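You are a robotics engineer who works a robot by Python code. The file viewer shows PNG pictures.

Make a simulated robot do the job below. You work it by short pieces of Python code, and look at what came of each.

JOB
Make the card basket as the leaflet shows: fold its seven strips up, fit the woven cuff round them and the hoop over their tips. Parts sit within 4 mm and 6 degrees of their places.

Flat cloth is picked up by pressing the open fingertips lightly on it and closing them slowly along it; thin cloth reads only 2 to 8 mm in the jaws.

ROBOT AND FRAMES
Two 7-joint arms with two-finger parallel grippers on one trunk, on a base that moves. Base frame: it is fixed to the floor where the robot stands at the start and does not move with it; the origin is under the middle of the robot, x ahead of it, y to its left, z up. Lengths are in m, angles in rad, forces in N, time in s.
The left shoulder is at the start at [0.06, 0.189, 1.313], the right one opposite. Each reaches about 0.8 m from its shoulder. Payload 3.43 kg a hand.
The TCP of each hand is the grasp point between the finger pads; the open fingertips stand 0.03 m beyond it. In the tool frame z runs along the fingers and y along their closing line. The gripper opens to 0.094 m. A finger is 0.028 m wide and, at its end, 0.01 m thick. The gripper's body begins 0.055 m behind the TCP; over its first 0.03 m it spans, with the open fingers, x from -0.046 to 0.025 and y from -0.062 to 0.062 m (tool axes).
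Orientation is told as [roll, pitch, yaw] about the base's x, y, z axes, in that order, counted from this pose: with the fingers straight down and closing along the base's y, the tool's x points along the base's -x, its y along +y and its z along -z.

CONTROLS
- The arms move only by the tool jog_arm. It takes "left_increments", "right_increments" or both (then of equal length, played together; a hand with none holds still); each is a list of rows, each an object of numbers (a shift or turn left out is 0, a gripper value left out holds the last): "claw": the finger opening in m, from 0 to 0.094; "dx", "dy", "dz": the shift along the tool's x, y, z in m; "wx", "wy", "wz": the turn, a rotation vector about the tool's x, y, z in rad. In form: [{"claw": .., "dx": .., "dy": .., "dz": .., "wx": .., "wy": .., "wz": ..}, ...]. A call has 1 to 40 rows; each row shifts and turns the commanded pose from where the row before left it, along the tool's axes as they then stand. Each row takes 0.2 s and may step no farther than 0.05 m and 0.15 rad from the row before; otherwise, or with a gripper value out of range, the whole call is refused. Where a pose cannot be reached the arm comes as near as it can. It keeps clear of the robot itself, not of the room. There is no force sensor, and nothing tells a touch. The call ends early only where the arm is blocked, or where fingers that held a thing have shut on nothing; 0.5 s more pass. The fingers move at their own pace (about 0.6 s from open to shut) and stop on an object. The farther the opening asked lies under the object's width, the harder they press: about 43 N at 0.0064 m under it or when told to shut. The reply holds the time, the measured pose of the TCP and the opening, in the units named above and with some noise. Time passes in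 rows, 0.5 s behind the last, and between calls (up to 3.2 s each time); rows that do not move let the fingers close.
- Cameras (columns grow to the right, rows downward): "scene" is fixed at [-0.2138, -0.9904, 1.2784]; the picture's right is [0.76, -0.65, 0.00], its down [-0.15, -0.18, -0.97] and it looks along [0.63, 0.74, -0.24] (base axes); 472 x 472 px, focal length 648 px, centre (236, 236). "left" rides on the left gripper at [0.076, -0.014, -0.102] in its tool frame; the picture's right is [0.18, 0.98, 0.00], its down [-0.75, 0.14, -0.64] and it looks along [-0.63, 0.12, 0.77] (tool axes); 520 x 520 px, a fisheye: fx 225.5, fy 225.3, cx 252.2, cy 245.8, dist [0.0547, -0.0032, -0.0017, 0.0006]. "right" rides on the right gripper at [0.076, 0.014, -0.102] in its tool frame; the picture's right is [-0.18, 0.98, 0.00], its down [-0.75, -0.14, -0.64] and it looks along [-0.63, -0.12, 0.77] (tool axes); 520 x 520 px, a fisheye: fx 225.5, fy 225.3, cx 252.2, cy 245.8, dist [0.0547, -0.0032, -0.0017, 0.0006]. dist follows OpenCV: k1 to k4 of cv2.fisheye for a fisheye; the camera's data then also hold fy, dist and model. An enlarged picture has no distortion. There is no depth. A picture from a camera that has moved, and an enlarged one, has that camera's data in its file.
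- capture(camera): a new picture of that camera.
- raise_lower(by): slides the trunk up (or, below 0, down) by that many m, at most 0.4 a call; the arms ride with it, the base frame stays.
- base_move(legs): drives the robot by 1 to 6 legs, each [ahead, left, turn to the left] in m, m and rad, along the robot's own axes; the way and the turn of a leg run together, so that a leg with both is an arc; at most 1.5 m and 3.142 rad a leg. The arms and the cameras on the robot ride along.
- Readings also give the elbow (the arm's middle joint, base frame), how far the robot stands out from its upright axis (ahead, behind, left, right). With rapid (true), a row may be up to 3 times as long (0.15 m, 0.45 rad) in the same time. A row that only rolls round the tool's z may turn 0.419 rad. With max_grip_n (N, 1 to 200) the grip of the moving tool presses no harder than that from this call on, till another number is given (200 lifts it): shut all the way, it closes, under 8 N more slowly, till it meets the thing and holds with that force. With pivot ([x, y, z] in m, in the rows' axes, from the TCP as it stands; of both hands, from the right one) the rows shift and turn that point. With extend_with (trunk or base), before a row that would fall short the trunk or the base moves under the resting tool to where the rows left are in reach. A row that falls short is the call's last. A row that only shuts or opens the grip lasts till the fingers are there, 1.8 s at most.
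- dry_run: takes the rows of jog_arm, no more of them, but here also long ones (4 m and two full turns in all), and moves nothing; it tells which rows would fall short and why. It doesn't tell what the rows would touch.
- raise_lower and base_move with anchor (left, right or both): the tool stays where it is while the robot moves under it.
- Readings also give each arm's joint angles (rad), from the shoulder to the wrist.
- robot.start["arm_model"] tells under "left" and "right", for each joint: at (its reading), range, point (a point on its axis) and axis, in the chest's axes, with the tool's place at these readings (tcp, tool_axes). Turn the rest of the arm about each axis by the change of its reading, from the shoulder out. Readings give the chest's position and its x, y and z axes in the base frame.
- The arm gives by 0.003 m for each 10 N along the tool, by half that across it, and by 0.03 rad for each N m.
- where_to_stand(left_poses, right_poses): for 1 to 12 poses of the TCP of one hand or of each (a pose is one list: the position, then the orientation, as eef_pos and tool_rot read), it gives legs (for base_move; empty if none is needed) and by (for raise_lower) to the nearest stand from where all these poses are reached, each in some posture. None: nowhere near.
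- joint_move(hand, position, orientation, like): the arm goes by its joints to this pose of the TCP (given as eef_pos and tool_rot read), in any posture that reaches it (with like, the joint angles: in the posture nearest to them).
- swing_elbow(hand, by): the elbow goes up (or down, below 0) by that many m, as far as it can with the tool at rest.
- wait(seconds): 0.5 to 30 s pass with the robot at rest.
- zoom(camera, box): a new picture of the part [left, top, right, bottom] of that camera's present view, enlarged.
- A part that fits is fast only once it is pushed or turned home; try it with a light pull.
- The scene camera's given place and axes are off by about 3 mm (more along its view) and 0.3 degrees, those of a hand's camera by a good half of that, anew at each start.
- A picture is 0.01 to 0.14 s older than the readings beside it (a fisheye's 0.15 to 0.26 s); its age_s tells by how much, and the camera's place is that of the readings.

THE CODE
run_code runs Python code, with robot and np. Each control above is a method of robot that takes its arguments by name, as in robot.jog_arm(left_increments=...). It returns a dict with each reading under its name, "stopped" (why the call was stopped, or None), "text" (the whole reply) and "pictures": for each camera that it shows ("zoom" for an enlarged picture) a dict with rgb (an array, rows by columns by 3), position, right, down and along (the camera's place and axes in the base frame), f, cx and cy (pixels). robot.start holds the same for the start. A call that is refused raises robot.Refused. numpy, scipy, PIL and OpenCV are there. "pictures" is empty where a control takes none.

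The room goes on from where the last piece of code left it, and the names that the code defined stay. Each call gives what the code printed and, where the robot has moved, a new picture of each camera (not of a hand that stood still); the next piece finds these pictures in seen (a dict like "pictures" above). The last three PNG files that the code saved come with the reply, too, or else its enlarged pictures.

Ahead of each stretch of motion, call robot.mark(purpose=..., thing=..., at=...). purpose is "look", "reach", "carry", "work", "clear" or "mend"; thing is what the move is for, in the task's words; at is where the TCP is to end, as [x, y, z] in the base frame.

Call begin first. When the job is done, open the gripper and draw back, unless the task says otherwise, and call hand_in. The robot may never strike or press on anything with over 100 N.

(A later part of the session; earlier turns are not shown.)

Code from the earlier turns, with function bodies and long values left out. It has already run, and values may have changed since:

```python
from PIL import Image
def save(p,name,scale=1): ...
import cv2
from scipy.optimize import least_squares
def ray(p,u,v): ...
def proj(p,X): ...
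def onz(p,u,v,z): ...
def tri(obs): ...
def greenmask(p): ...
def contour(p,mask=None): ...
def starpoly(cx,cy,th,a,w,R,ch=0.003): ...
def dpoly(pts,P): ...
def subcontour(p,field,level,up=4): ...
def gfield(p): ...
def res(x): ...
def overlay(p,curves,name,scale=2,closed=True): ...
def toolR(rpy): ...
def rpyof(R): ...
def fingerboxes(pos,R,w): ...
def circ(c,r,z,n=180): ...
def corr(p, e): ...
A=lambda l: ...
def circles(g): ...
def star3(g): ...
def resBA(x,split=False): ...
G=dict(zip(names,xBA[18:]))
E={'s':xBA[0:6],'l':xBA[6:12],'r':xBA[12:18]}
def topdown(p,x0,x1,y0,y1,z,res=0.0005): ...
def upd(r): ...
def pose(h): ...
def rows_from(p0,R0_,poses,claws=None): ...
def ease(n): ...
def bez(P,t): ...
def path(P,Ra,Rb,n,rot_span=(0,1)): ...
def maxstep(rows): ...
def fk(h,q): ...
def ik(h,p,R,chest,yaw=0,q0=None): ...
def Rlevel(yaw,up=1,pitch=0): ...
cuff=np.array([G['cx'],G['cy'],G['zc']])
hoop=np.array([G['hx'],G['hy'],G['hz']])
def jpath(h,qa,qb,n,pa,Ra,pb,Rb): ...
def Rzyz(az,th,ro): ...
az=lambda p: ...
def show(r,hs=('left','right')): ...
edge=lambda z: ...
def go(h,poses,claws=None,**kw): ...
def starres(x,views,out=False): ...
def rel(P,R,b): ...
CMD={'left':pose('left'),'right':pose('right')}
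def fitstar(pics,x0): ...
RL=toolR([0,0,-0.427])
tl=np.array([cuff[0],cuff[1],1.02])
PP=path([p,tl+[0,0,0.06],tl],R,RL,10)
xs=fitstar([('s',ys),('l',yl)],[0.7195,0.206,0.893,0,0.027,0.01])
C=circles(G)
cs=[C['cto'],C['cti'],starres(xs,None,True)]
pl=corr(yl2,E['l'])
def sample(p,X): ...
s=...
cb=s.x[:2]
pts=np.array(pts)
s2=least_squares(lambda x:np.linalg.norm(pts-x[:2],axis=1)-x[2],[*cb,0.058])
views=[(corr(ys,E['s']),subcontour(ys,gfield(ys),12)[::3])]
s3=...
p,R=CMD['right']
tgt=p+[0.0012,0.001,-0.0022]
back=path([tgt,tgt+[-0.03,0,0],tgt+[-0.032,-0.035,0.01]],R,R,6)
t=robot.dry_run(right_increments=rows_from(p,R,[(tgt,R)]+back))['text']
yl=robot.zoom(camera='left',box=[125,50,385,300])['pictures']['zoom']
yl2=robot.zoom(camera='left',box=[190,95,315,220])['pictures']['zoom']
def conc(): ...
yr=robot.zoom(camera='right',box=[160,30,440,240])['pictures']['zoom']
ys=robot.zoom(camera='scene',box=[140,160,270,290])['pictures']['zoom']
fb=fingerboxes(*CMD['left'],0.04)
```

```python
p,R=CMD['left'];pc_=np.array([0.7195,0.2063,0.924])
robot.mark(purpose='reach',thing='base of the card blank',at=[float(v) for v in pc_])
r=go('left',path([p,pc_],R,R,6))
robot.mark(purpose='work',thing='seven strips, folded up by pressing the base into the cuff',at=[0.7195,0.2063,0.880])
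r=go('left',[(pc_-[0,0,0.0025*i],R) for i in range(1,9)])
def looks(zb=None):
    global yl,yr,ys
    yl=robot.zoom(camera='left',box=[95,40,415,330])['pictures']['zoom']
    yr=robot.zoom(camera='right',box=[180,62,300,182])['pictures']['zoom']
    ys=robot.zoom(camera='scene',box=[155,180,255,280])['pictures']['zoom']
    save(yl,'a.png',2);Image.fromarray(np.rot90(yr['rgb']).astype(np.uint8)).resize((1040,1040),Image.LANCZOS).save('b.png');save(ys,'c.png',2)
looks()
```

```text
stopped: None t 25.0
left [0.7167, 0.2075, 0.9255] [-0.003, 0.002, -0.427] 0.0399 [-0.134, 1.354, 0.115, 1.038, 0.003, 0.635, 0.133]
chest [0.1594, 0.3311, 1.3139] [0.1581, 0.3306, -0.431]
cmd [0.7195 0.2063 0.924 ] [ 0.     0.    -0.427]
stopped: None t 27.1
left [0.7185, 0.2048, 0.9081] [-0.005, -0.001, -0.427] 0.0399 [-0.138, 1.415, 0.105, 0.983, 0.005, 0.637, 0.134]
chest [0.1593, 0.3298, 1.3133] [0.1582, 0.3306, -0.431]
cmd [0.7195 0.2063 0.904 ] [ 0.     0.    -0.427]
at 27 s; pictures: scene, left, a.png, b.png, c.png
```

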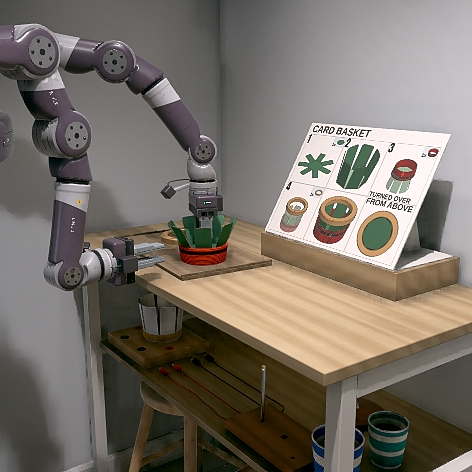

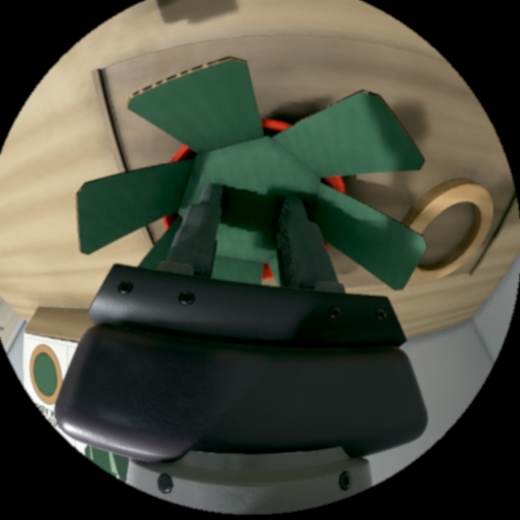

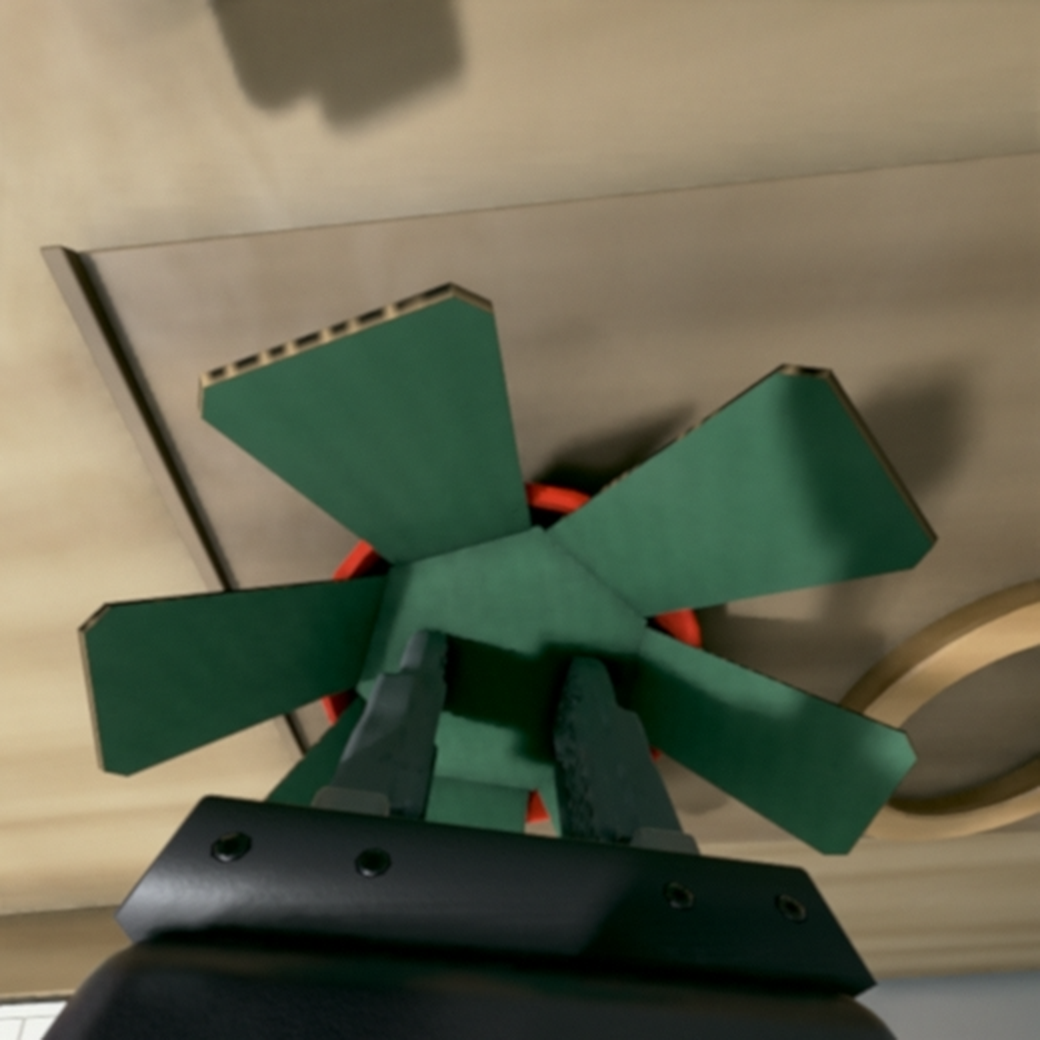

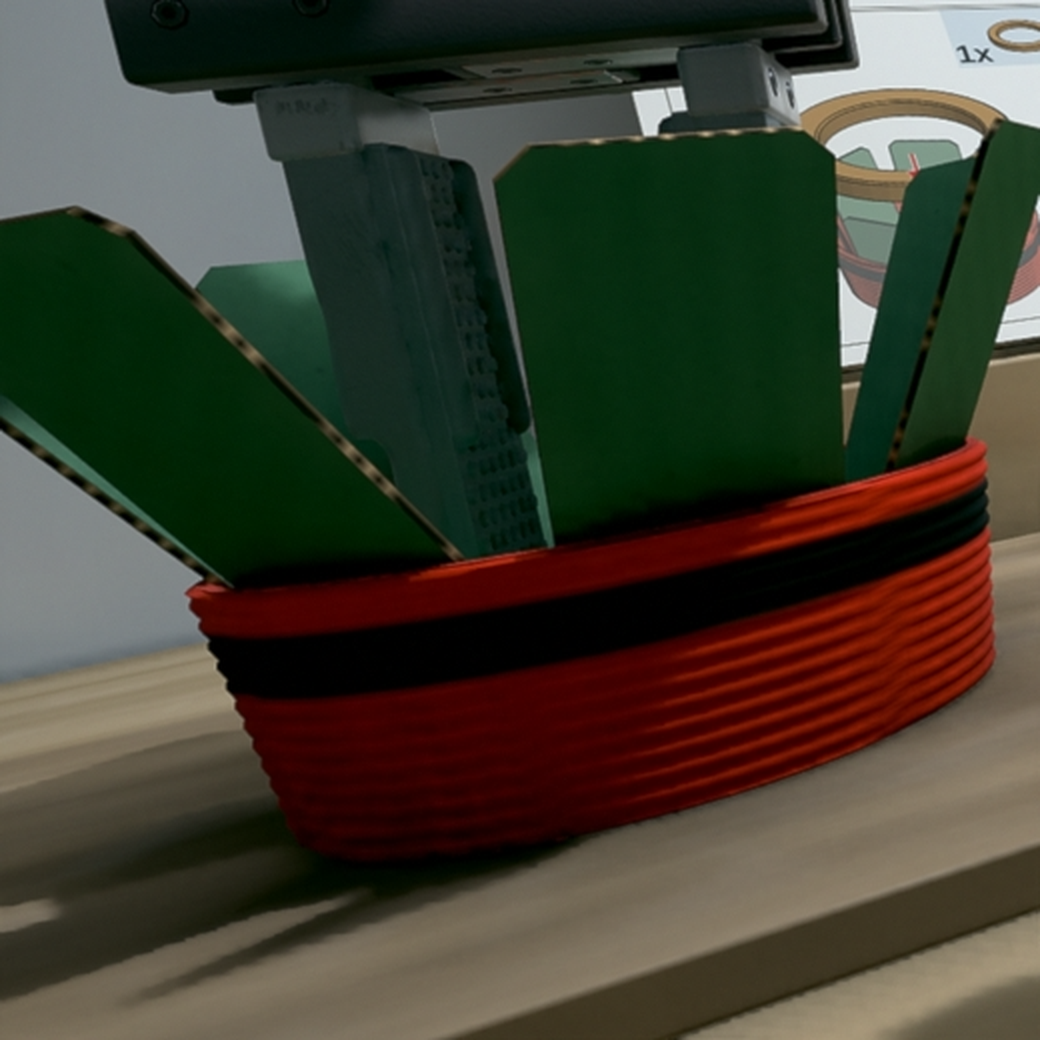

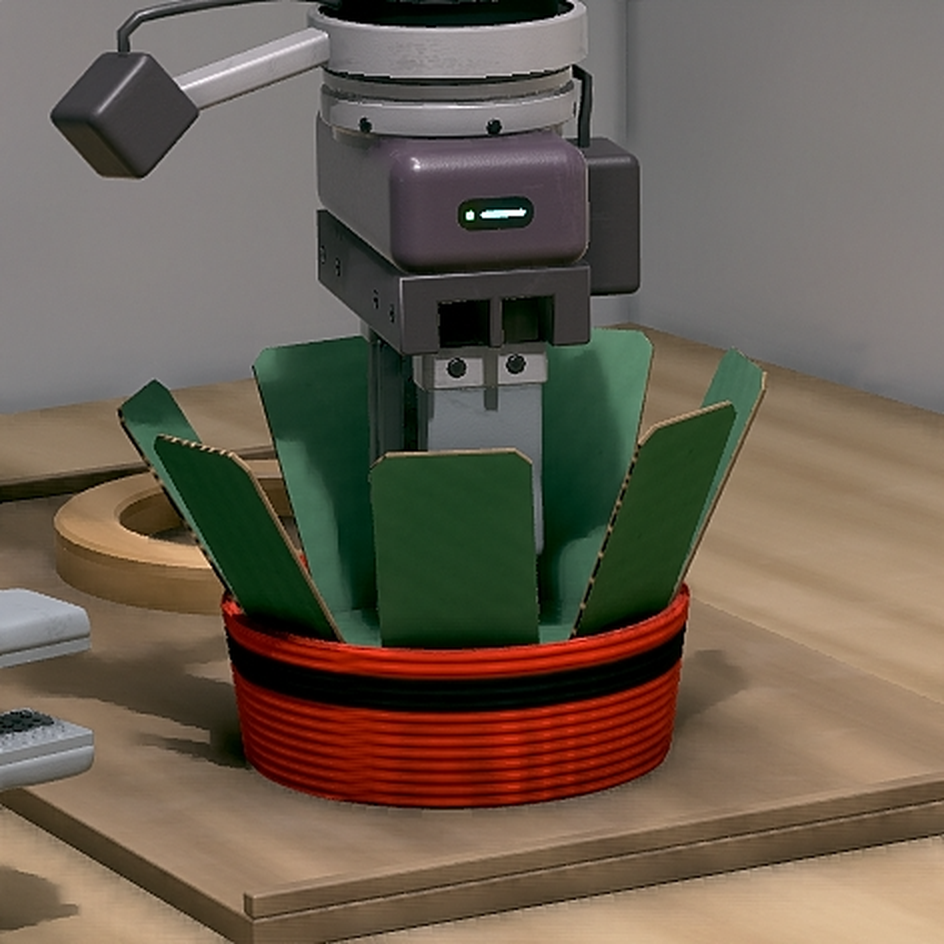

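```python
ys_prev=ys
p,R=CMD['left']
r=go('left',path([p,[p[0],p[1],0.874]],R,R,10))
looks()
def shift(pa,pb,box,up=8):
    x0,y0,x1,y1=box;g=lambda p:cv2.resize(cv2.cvtColor(np.ascontiguousarray(p['rgb']).astype(np.uint8),cv2.COLOR_RGB2GRAY),None,fx=2,fy=2,interpolation=cv2.INTER_CUBIC)
    T=g(pa)[y0:y1,x0:x1];m=cv2.matchTemplate(g(pb),T,cv2.TM_CCOEFF_NORMED);_,v,_,l=cv2.minMaxLoc(m);return np.array([l[0]-x0,l[1]-y0])/2,v
sv,v=shift(ys_prev,ys,(390,150,590,345));J=(proj(ys,[0.697,0.157,0.97])-proj(ys,[0.697,0.157,0.96]))/0.01;print(sv,v,sv[1]/J[1])
```

```text
stopped: None t 29.5
left [0.7182, 0.2034, 0.8806] [-0.001, 0.001, -0.427] 0.0399 [-0.14, 1.527, 0.082, 0.881, 0.0, 0.653, 0.141]
chest [0.1569, 0.3307, 1.314] [0.1581, 0.3307, -0.431]
cmd [0.7195 0.2063 0.874 ] [ 0.     0.    -0.427]
[ 0.  57.5] 0.9475023746490479 -0.02873857310779243
at 30 s; pictures: scene, left, a.png, b.png, c.png
```

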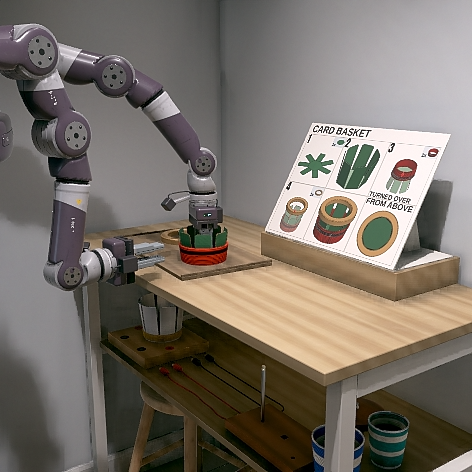

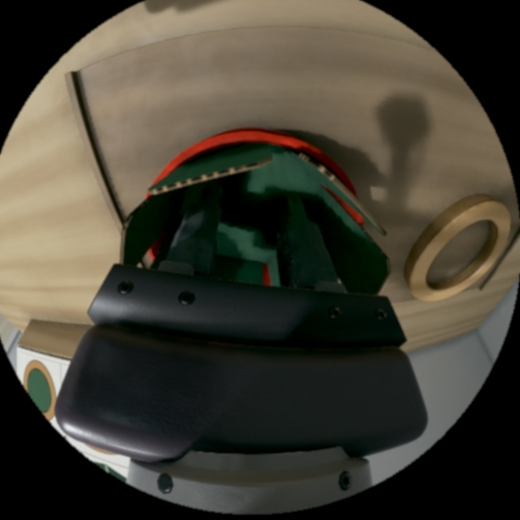

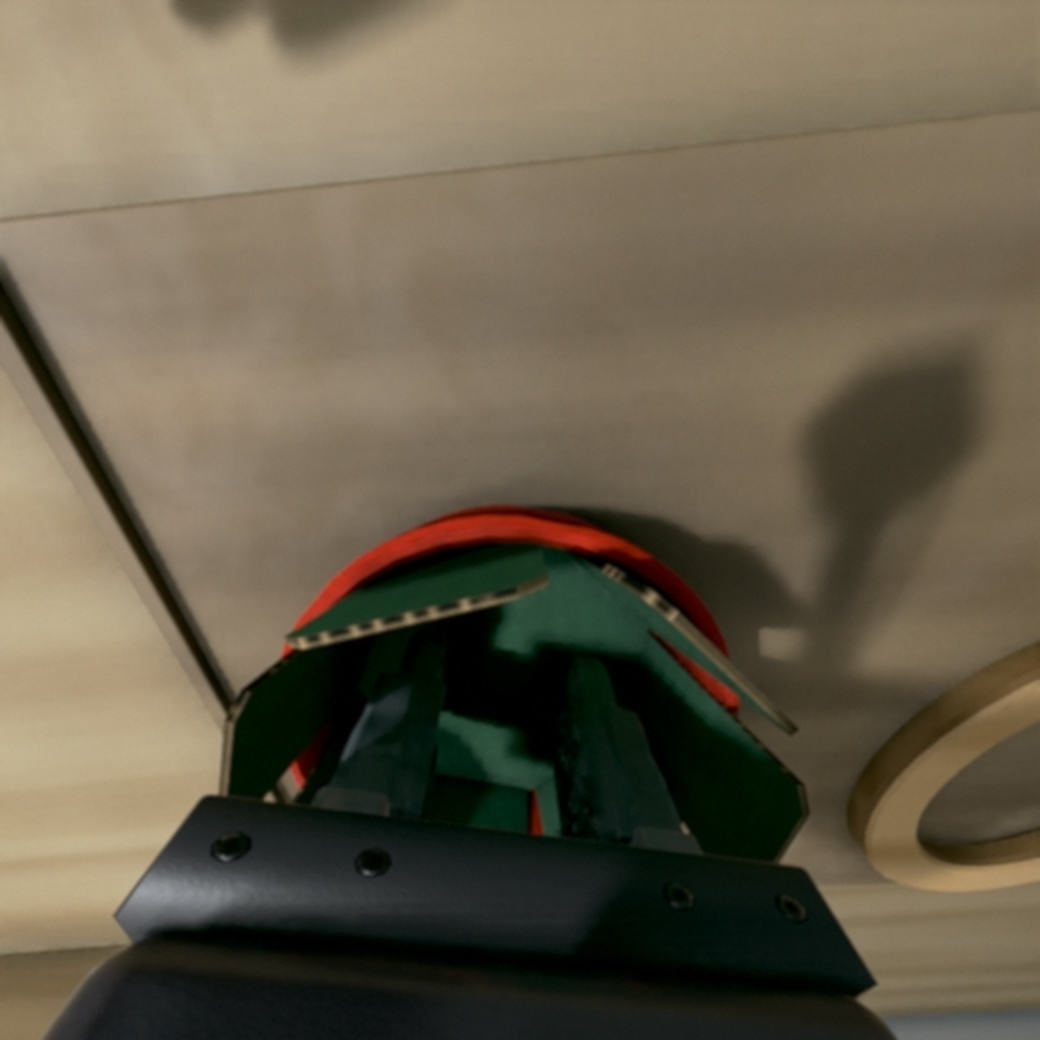

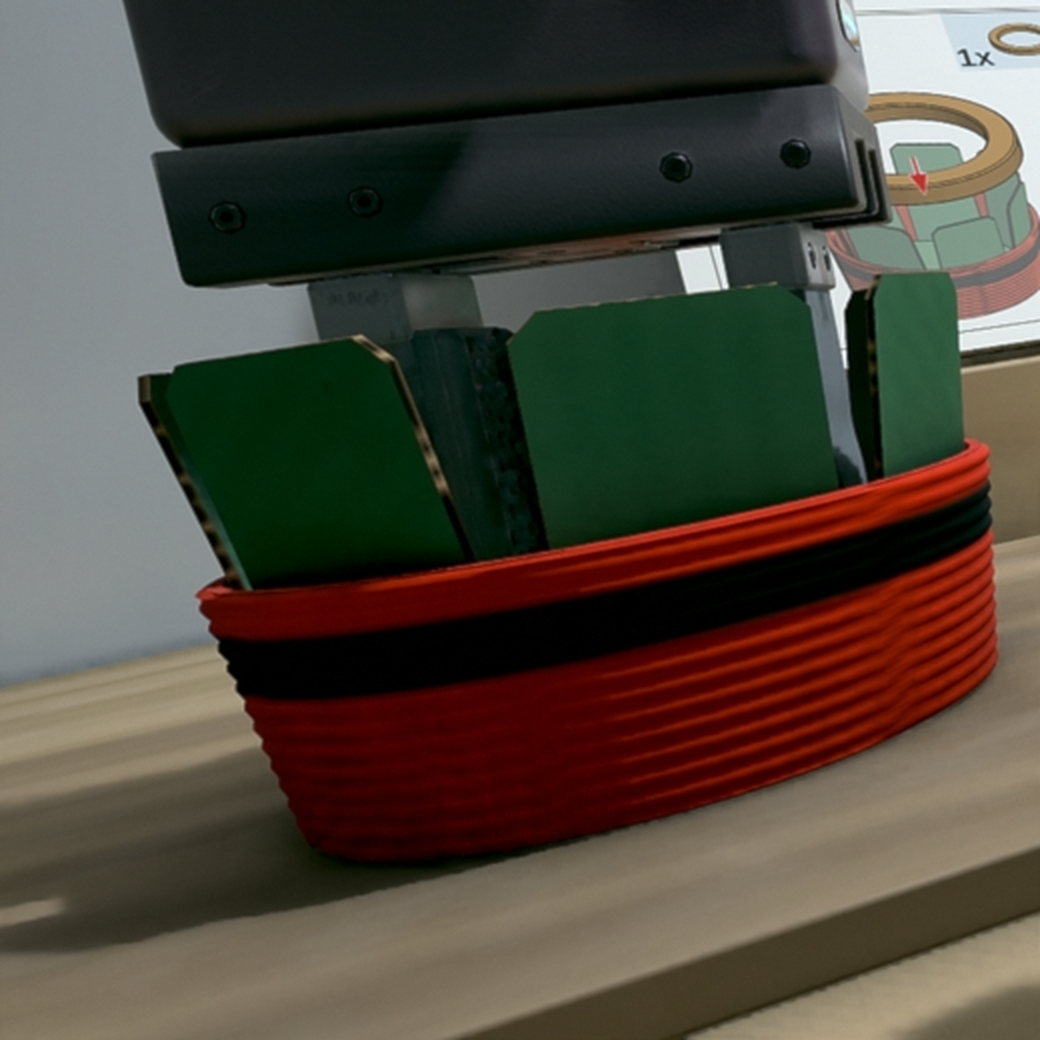

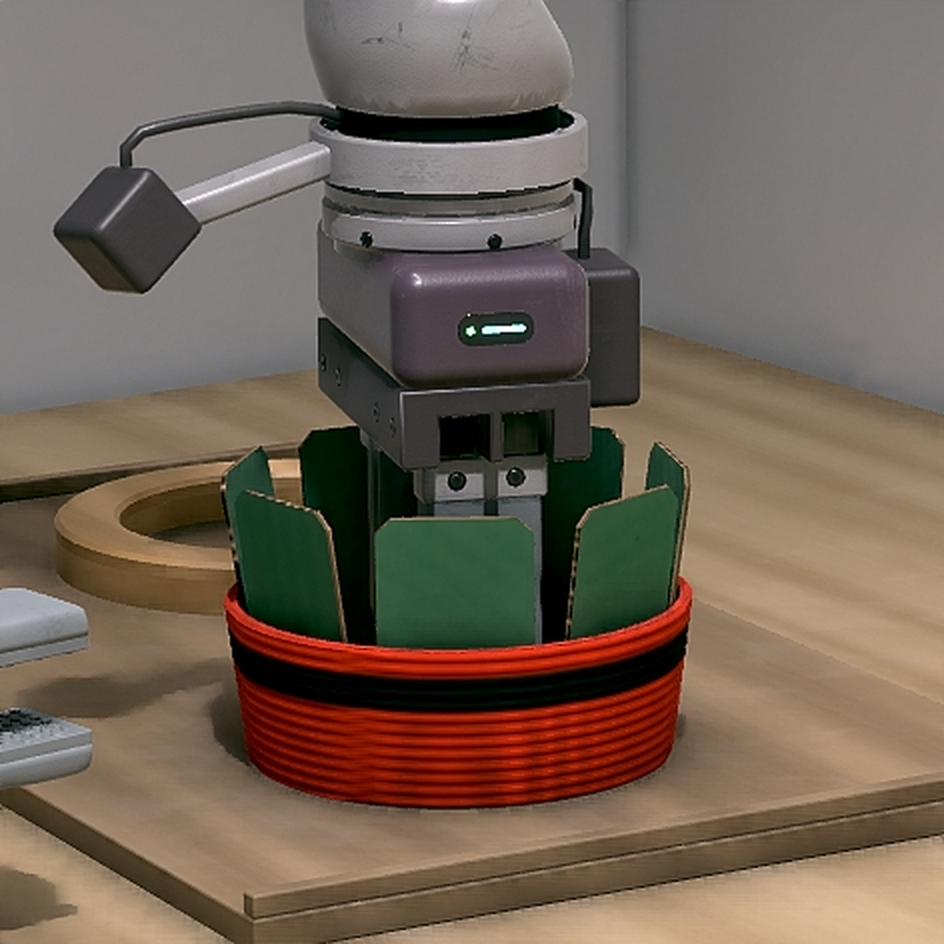

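```python
def strips(c,z0,yaw,lean,a=0.0455,L=0.075,w=0.039,ch=0.004):
    out=[];lean=np.broadcast_to(lean,7)
    for i in range(7):
        t=np.pi+yaw+i*2*np.pi/7;e=np.array([np.cos(t),np.sin(t),0]);n=np.array([-e[1],e[0],0]);u=e*np.sin(lean[i])+np.array([0,0,np.cos(lean[i])])
        o=np.array([c[0],c[1],z0])+a*e
        out.append(np.array([o+l*u+s*n for l,s in[(0.041,-w/2),(L-ch,-w/2),(L,-w/2+ch),(L,w/2-ch),(L-ch,w/2),(0.041,w/2)]]))
    return out
ys_press=ys;yr_press=yr
cs=[C['cto'],C['cbo'],*strips(cuff,0.8496,0.006,0.14)]
overlay(corr(ys,E['s']),cs,'a.png');overlay(corr(yr,E['r']),cs,'b.png')
zleaf=robot.zoom(camera='scene',box=[300,180,378,258])['pictures']['zoom']
zleafall=robot.zoom(camera='scene',box=[262,105,452,295])['pictures']['zoom'];save(zleafall,'c.png',2)
```

```text
at 30 s; pictures: a.png, b.png, c.png
```

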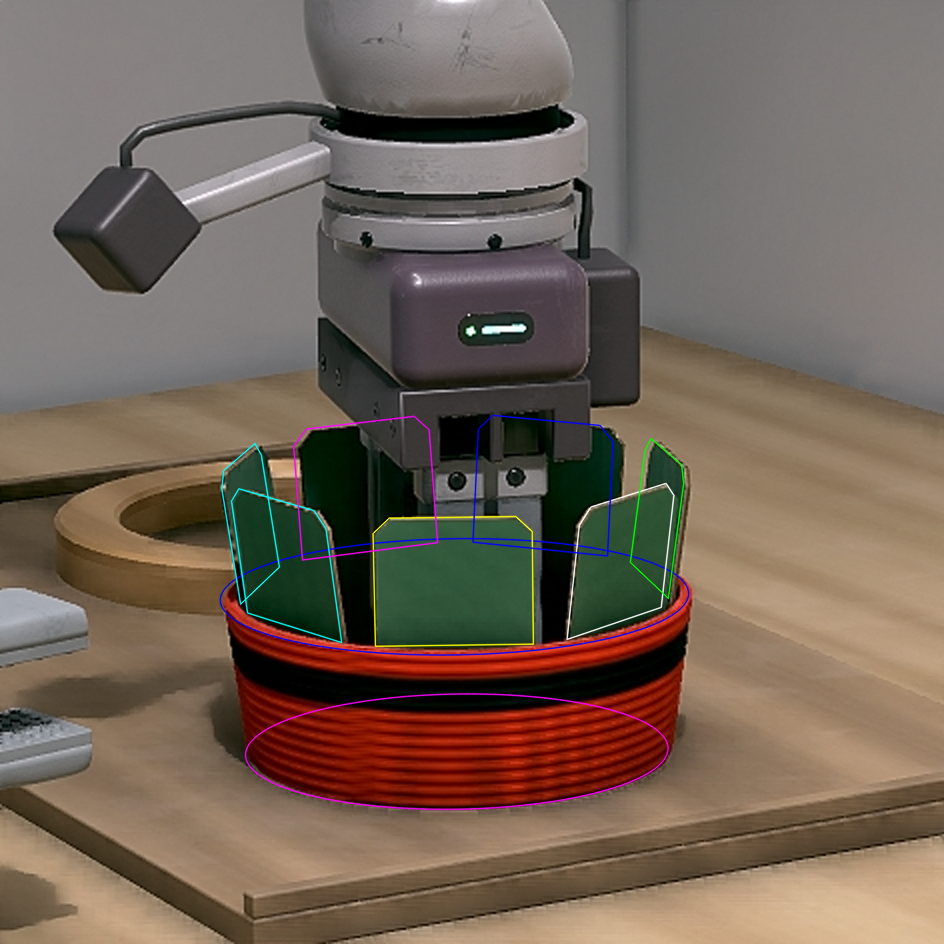

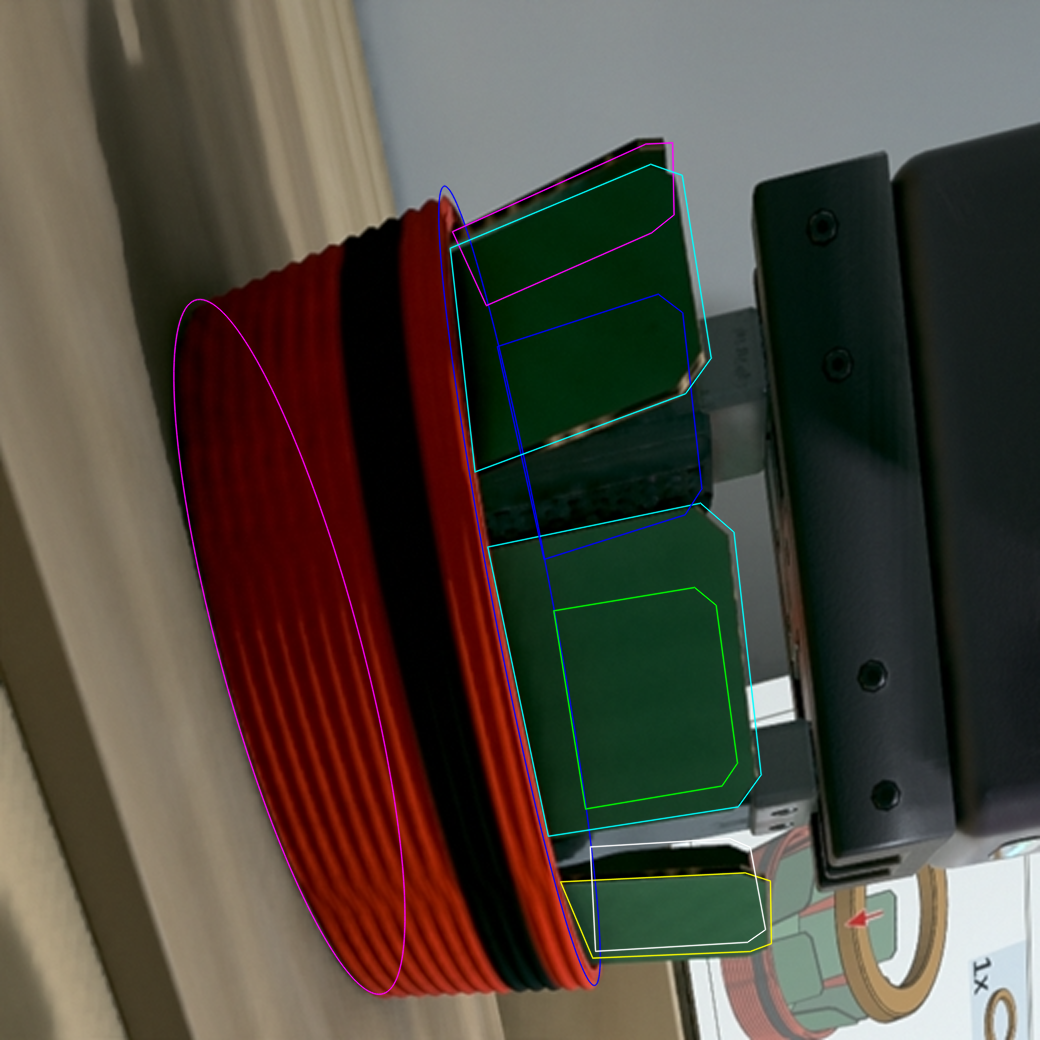

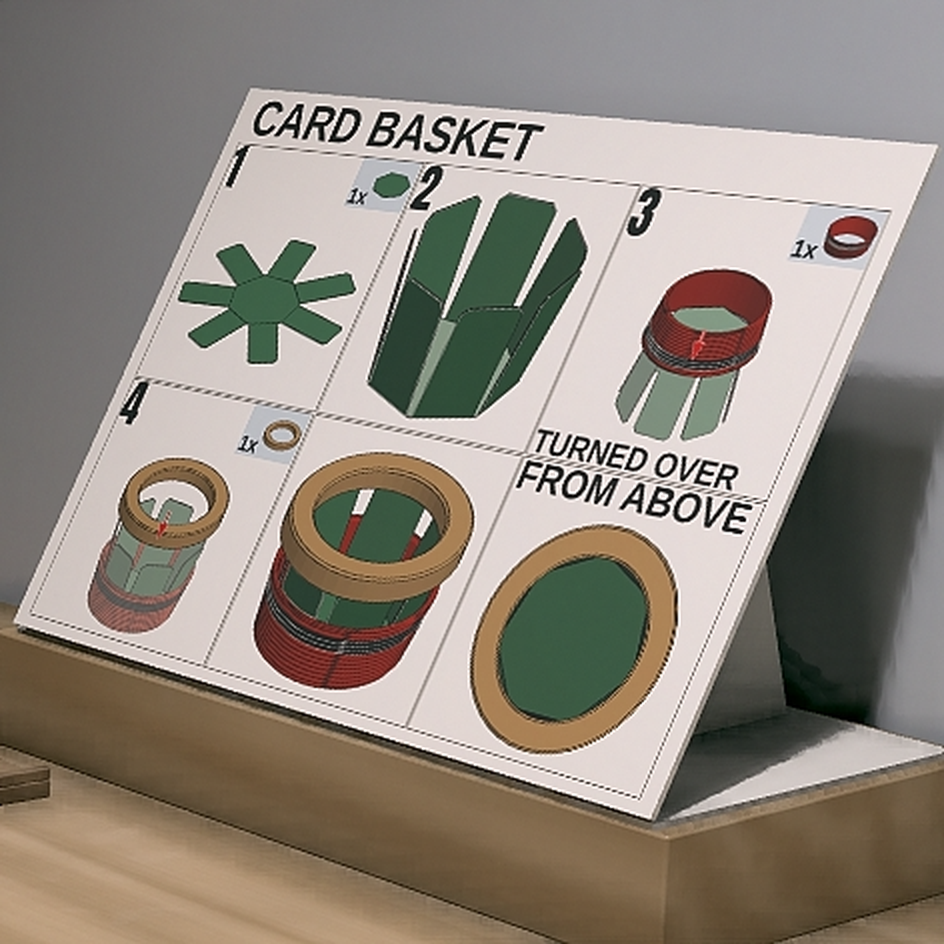

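```python
p,R=CMD['left'];up=np.array([p[0]+0.001,p[1]+0.002,0.975])
robot.mark(purpose='clear',thing='card base seated in the cuff',at=[float(v) for v in up])
r=go('left',path([p,[p[0],p[1],0.93],up],R,R,7))
looks()
print(shift(ys_press,ys,(370,505,545,560)),shift(ys_press,ys,(240,660,680,790)))
```

```text
stopped: None t 31.3
left [0.7174, 0.206, 0.9756] [-0.003, 0.001, -0.427] 0.0399 [-0.136, 1.201, 0.138, 1.14, 0.003, 0.663, 0.134]
chest [0.1596, 0.3292, 1.3138] [0.1581, 0.3307, -0.431]
cmd [0.7205 0.2083 0.975 ] [ 0.     0.    -0.427]
(array([ 100. , -242.5]), 0.6239563822746277) (array([0., 0.]), 0.9976142048835754)
at 31 s; pictures: scene, left, a.png, b.png, c.png
```

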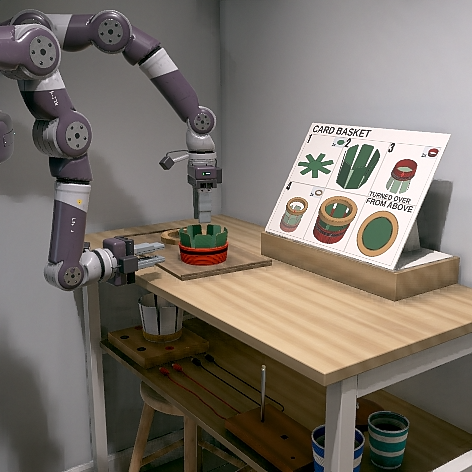

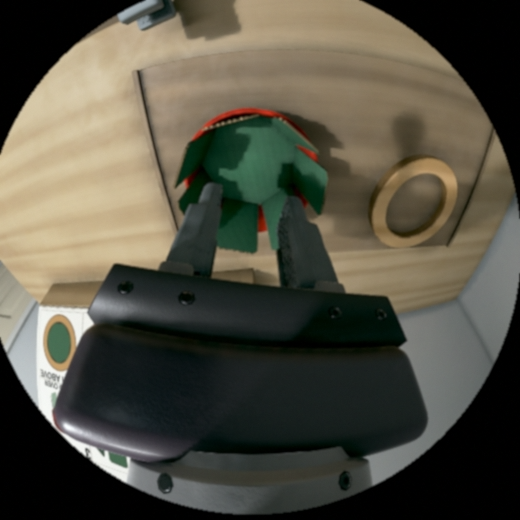

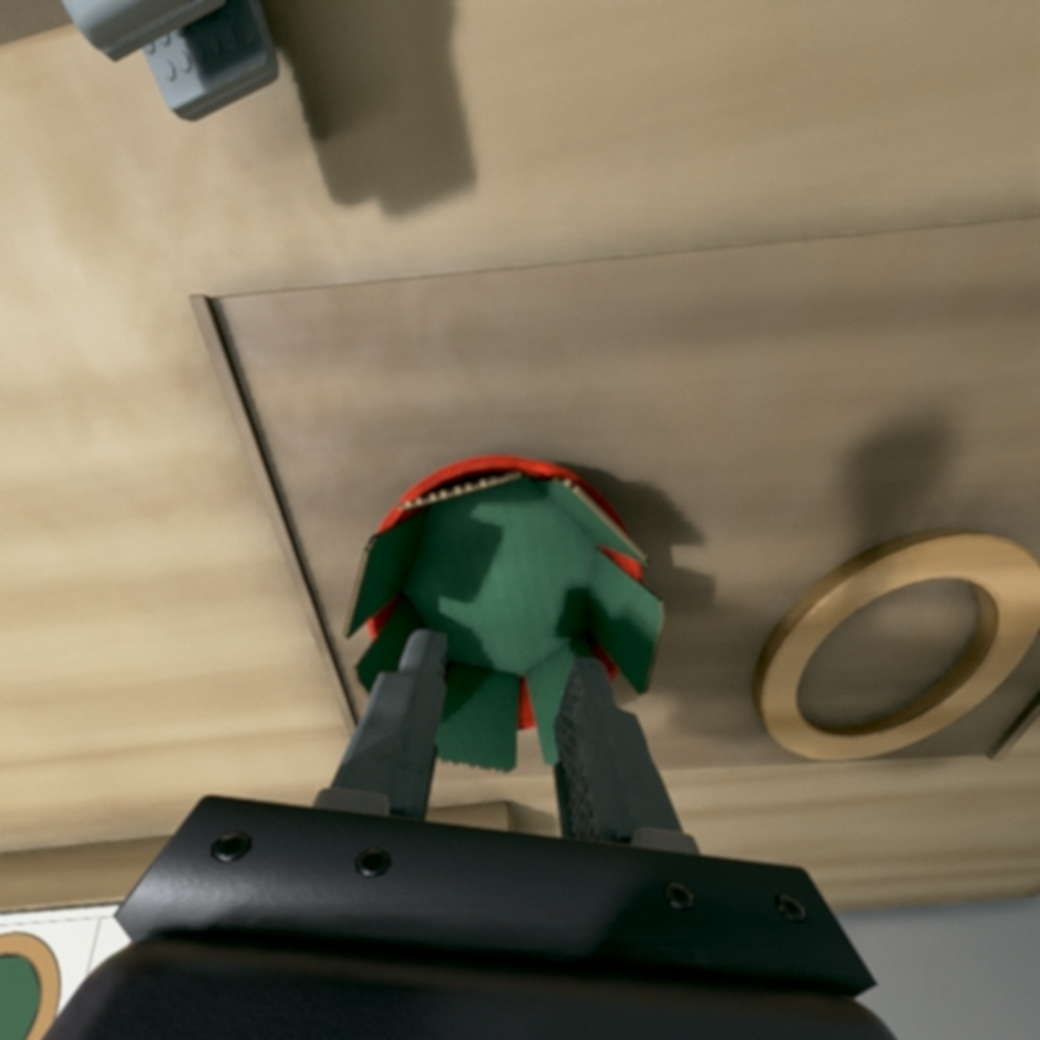

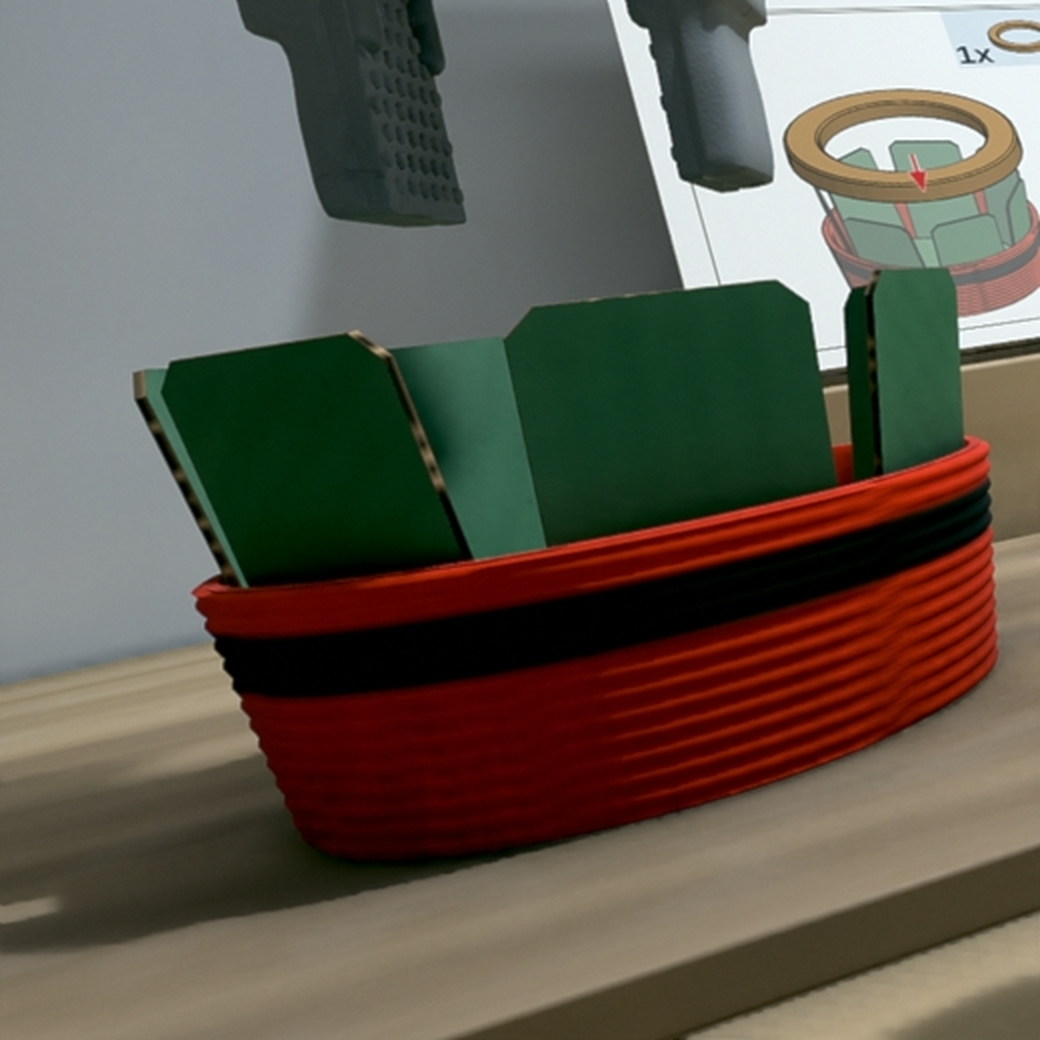

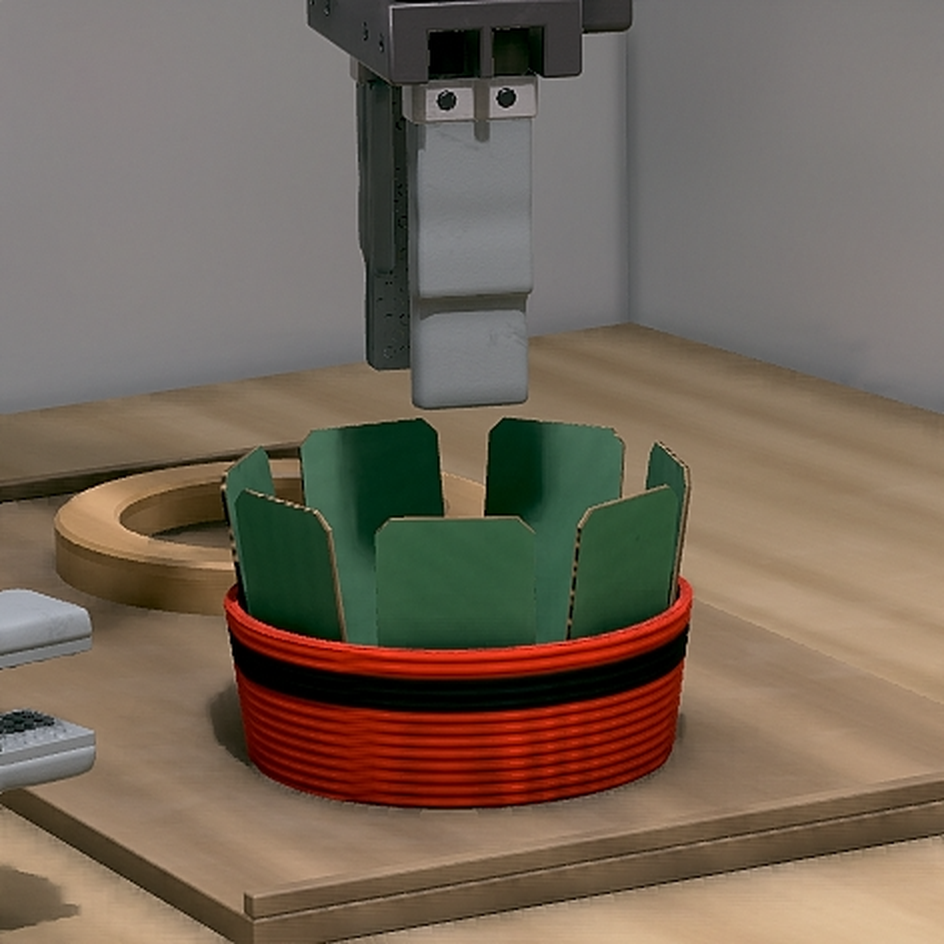

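```python
ys_open,yr_open,yl_open=ys,yr,yl
p,R=CMD['left'];ph=np.array([hoop[0],hoop[1],0.912])
PP=path([p,p+[0.04,0.09,0.02],ph+[0,0,0.07],ph],R,R,11)
t=robot.dry_run(left_increments=rows_from(p,R,PP+[(ph+[0.003,0,-0.033],R)]))['text'];print(t)
if 'every row' in t:
    robot.mark(purpose='reach',thing='hoop',at=[float(ph[0]),float(ph[1]),0.8805])
    r=go('left',PP,[None]*3+[0.056]+[None]*7)
    yl=robot.zoom(camera='left',box=[140,70,370,290])['pictures']['zoom']
    ys=robot.zoom(camera='scene',box=[145,180,225,260])['pictures']['zoom']
    yr=robot.zoom(camera='right',box=[175,2,260,62])['pictures']['zoom']
    fb=fingerboxes(*CMD['left'],0.056);cs=[C['hto'],C['hti'],C['hbo'],*fb]
    overlay(corr(yl,E['l']),cs,'a.png');overlay(corr(ys,E['s']),cs,'b.png');overlay(corr(yr,E['r']),cs,'c.png');print(yl['position'])
```

```text
every row is in reach
stopped: None t 33.9
left [0.8038, 0.3978, 0.9135] [0.002, 0.002, -0.426] 0.0558 [0.272, 1.436, 0.101, 0.901, -0.005, 0.7, -0.267]
chest [0.1607, 0.3309, 1.3118] [0.1581, 0.3306, -0.431]
cmd [0.8065 0.3987 0.912 ] [ 0.     0.    -0.427]
[0.7291 0.4157 1.018 ]
at 34 s; pictures: scene, left, a.png, b.png, c.png
```

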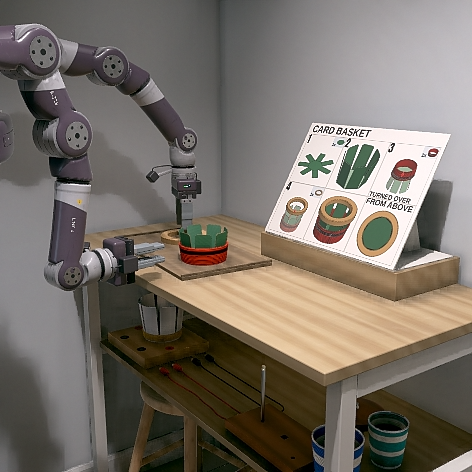

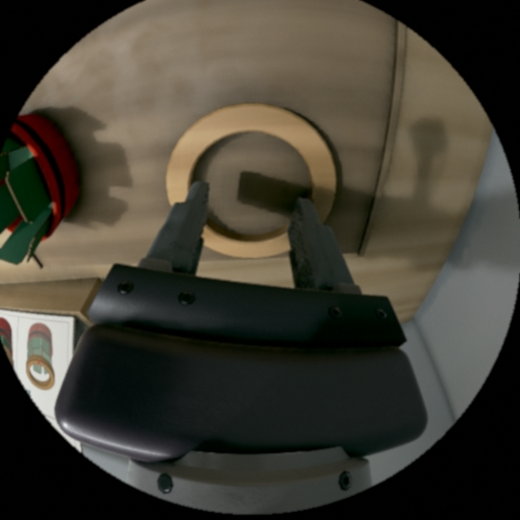

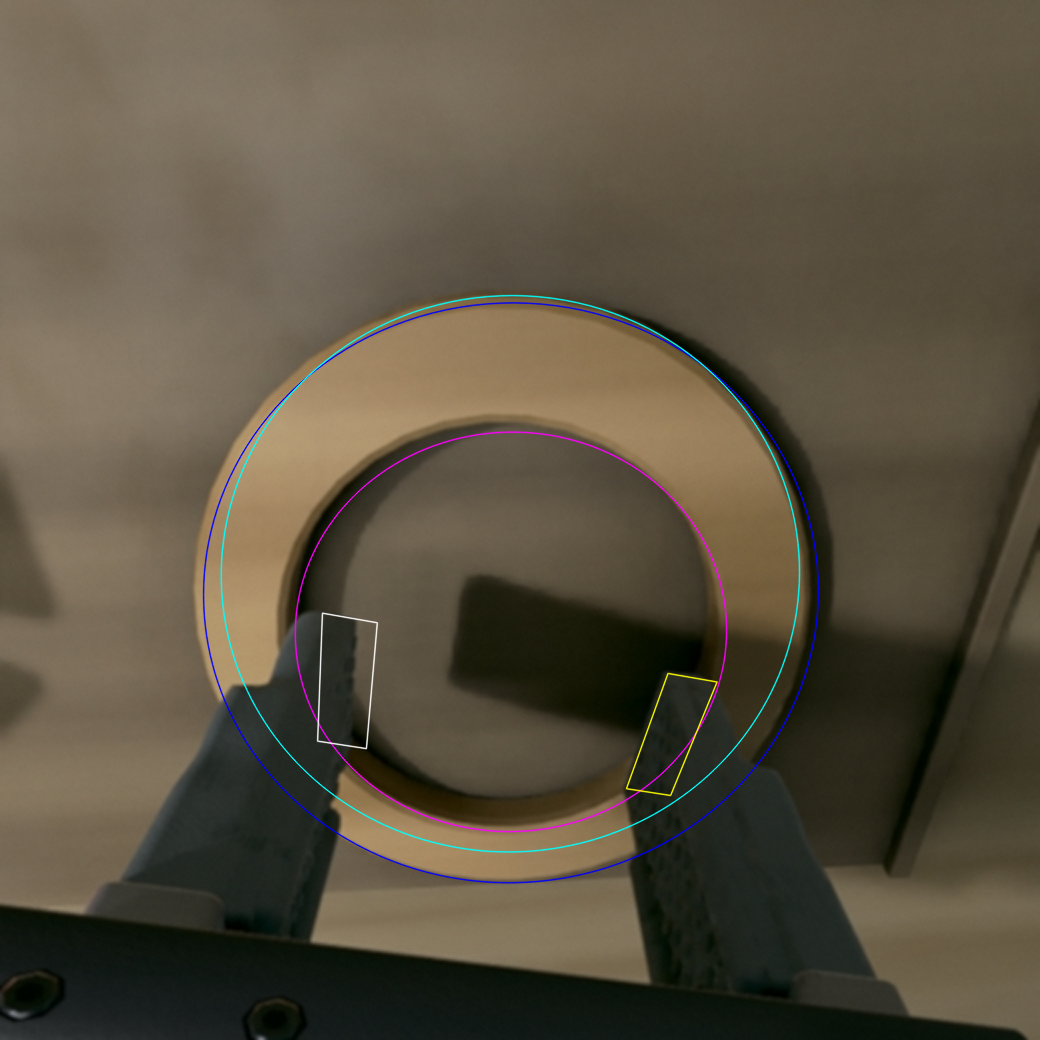

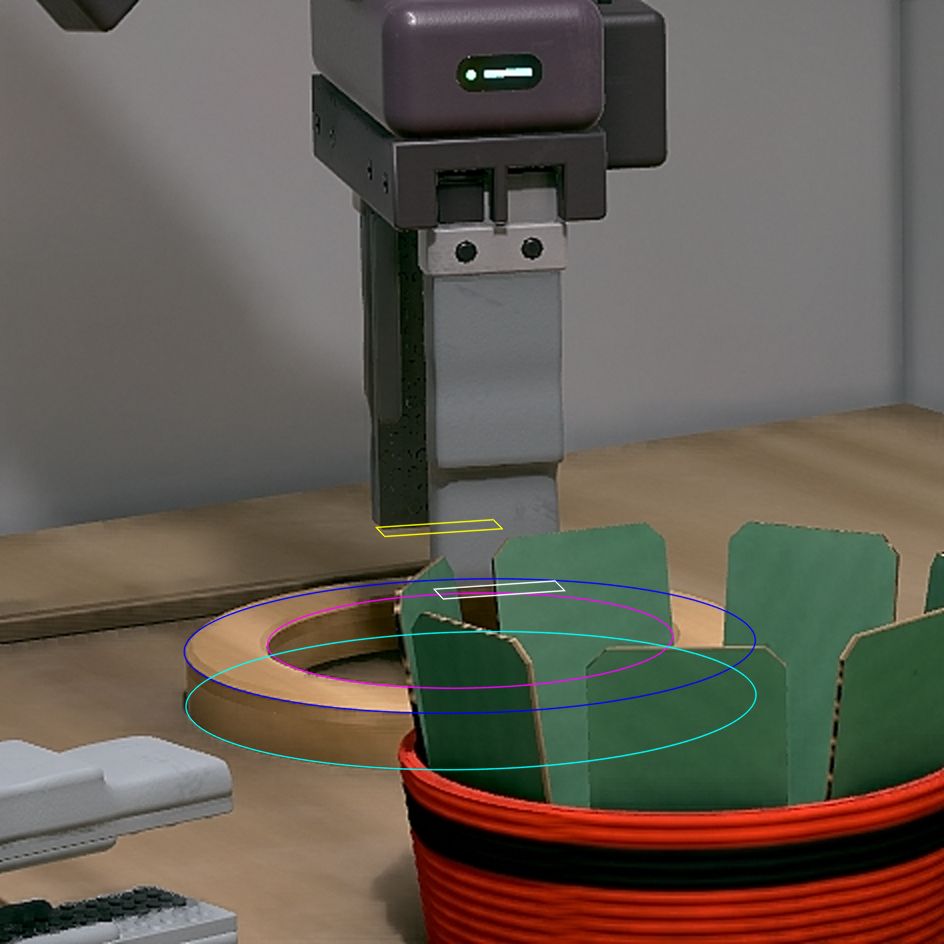

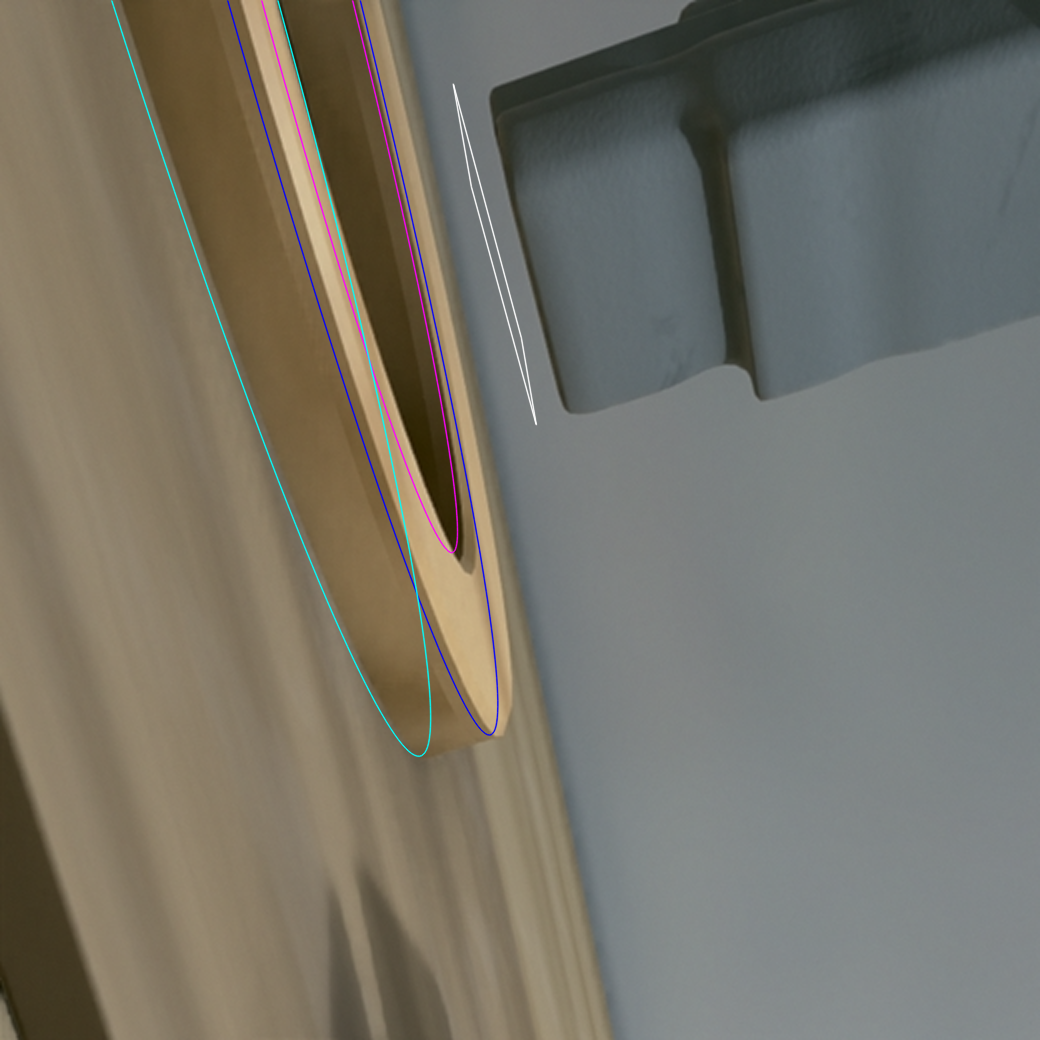

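```python
p,R=CMD['left'];pgH=np.array([p[0]+0.001,p[1]+0.0002,0.879])
r=go('left',path([p,pgH+[0,0,0.015],pgH],R,R,5)+[(pgH,R)],[None]*5+[0.077])
yl=robot.zoom(camera='left',box=[125,80,385,300])['pictures']['zoom']
ys=robot.zoom(camera='scene',box=[145,180,225,260])['pictures']['zoom']
yr=robot.zoom(camera='right',box=[175,2,260,62])['pictures']['zoom']
cs=[C['hto'],C['hti'],C['hbo']]
overlay(corr(yl,E['l']),cs,'a.png');overlay(corr(ys,E['s']),cs,'b.png');overlay(corr(yr,E['r']),cs,'c.png')
```

```text
stopped: None t 40.0
left [0.8061, 0.3996, 0.8801] [0.0, 0.003, -0.426] 0.0712 [0.276, 1.576, 0.065, 0.775, -0.003, 0.728, -0.271]
chest [0.1606, 0.3309, 1.3118] [0.1581, 0.3306, -0.431]
cmd [0.8075 0.3989 0.879 ] [ 0.     0.    -0.427]
at 40 s; pictures: scene, left, a.png, b.png, c.png
```

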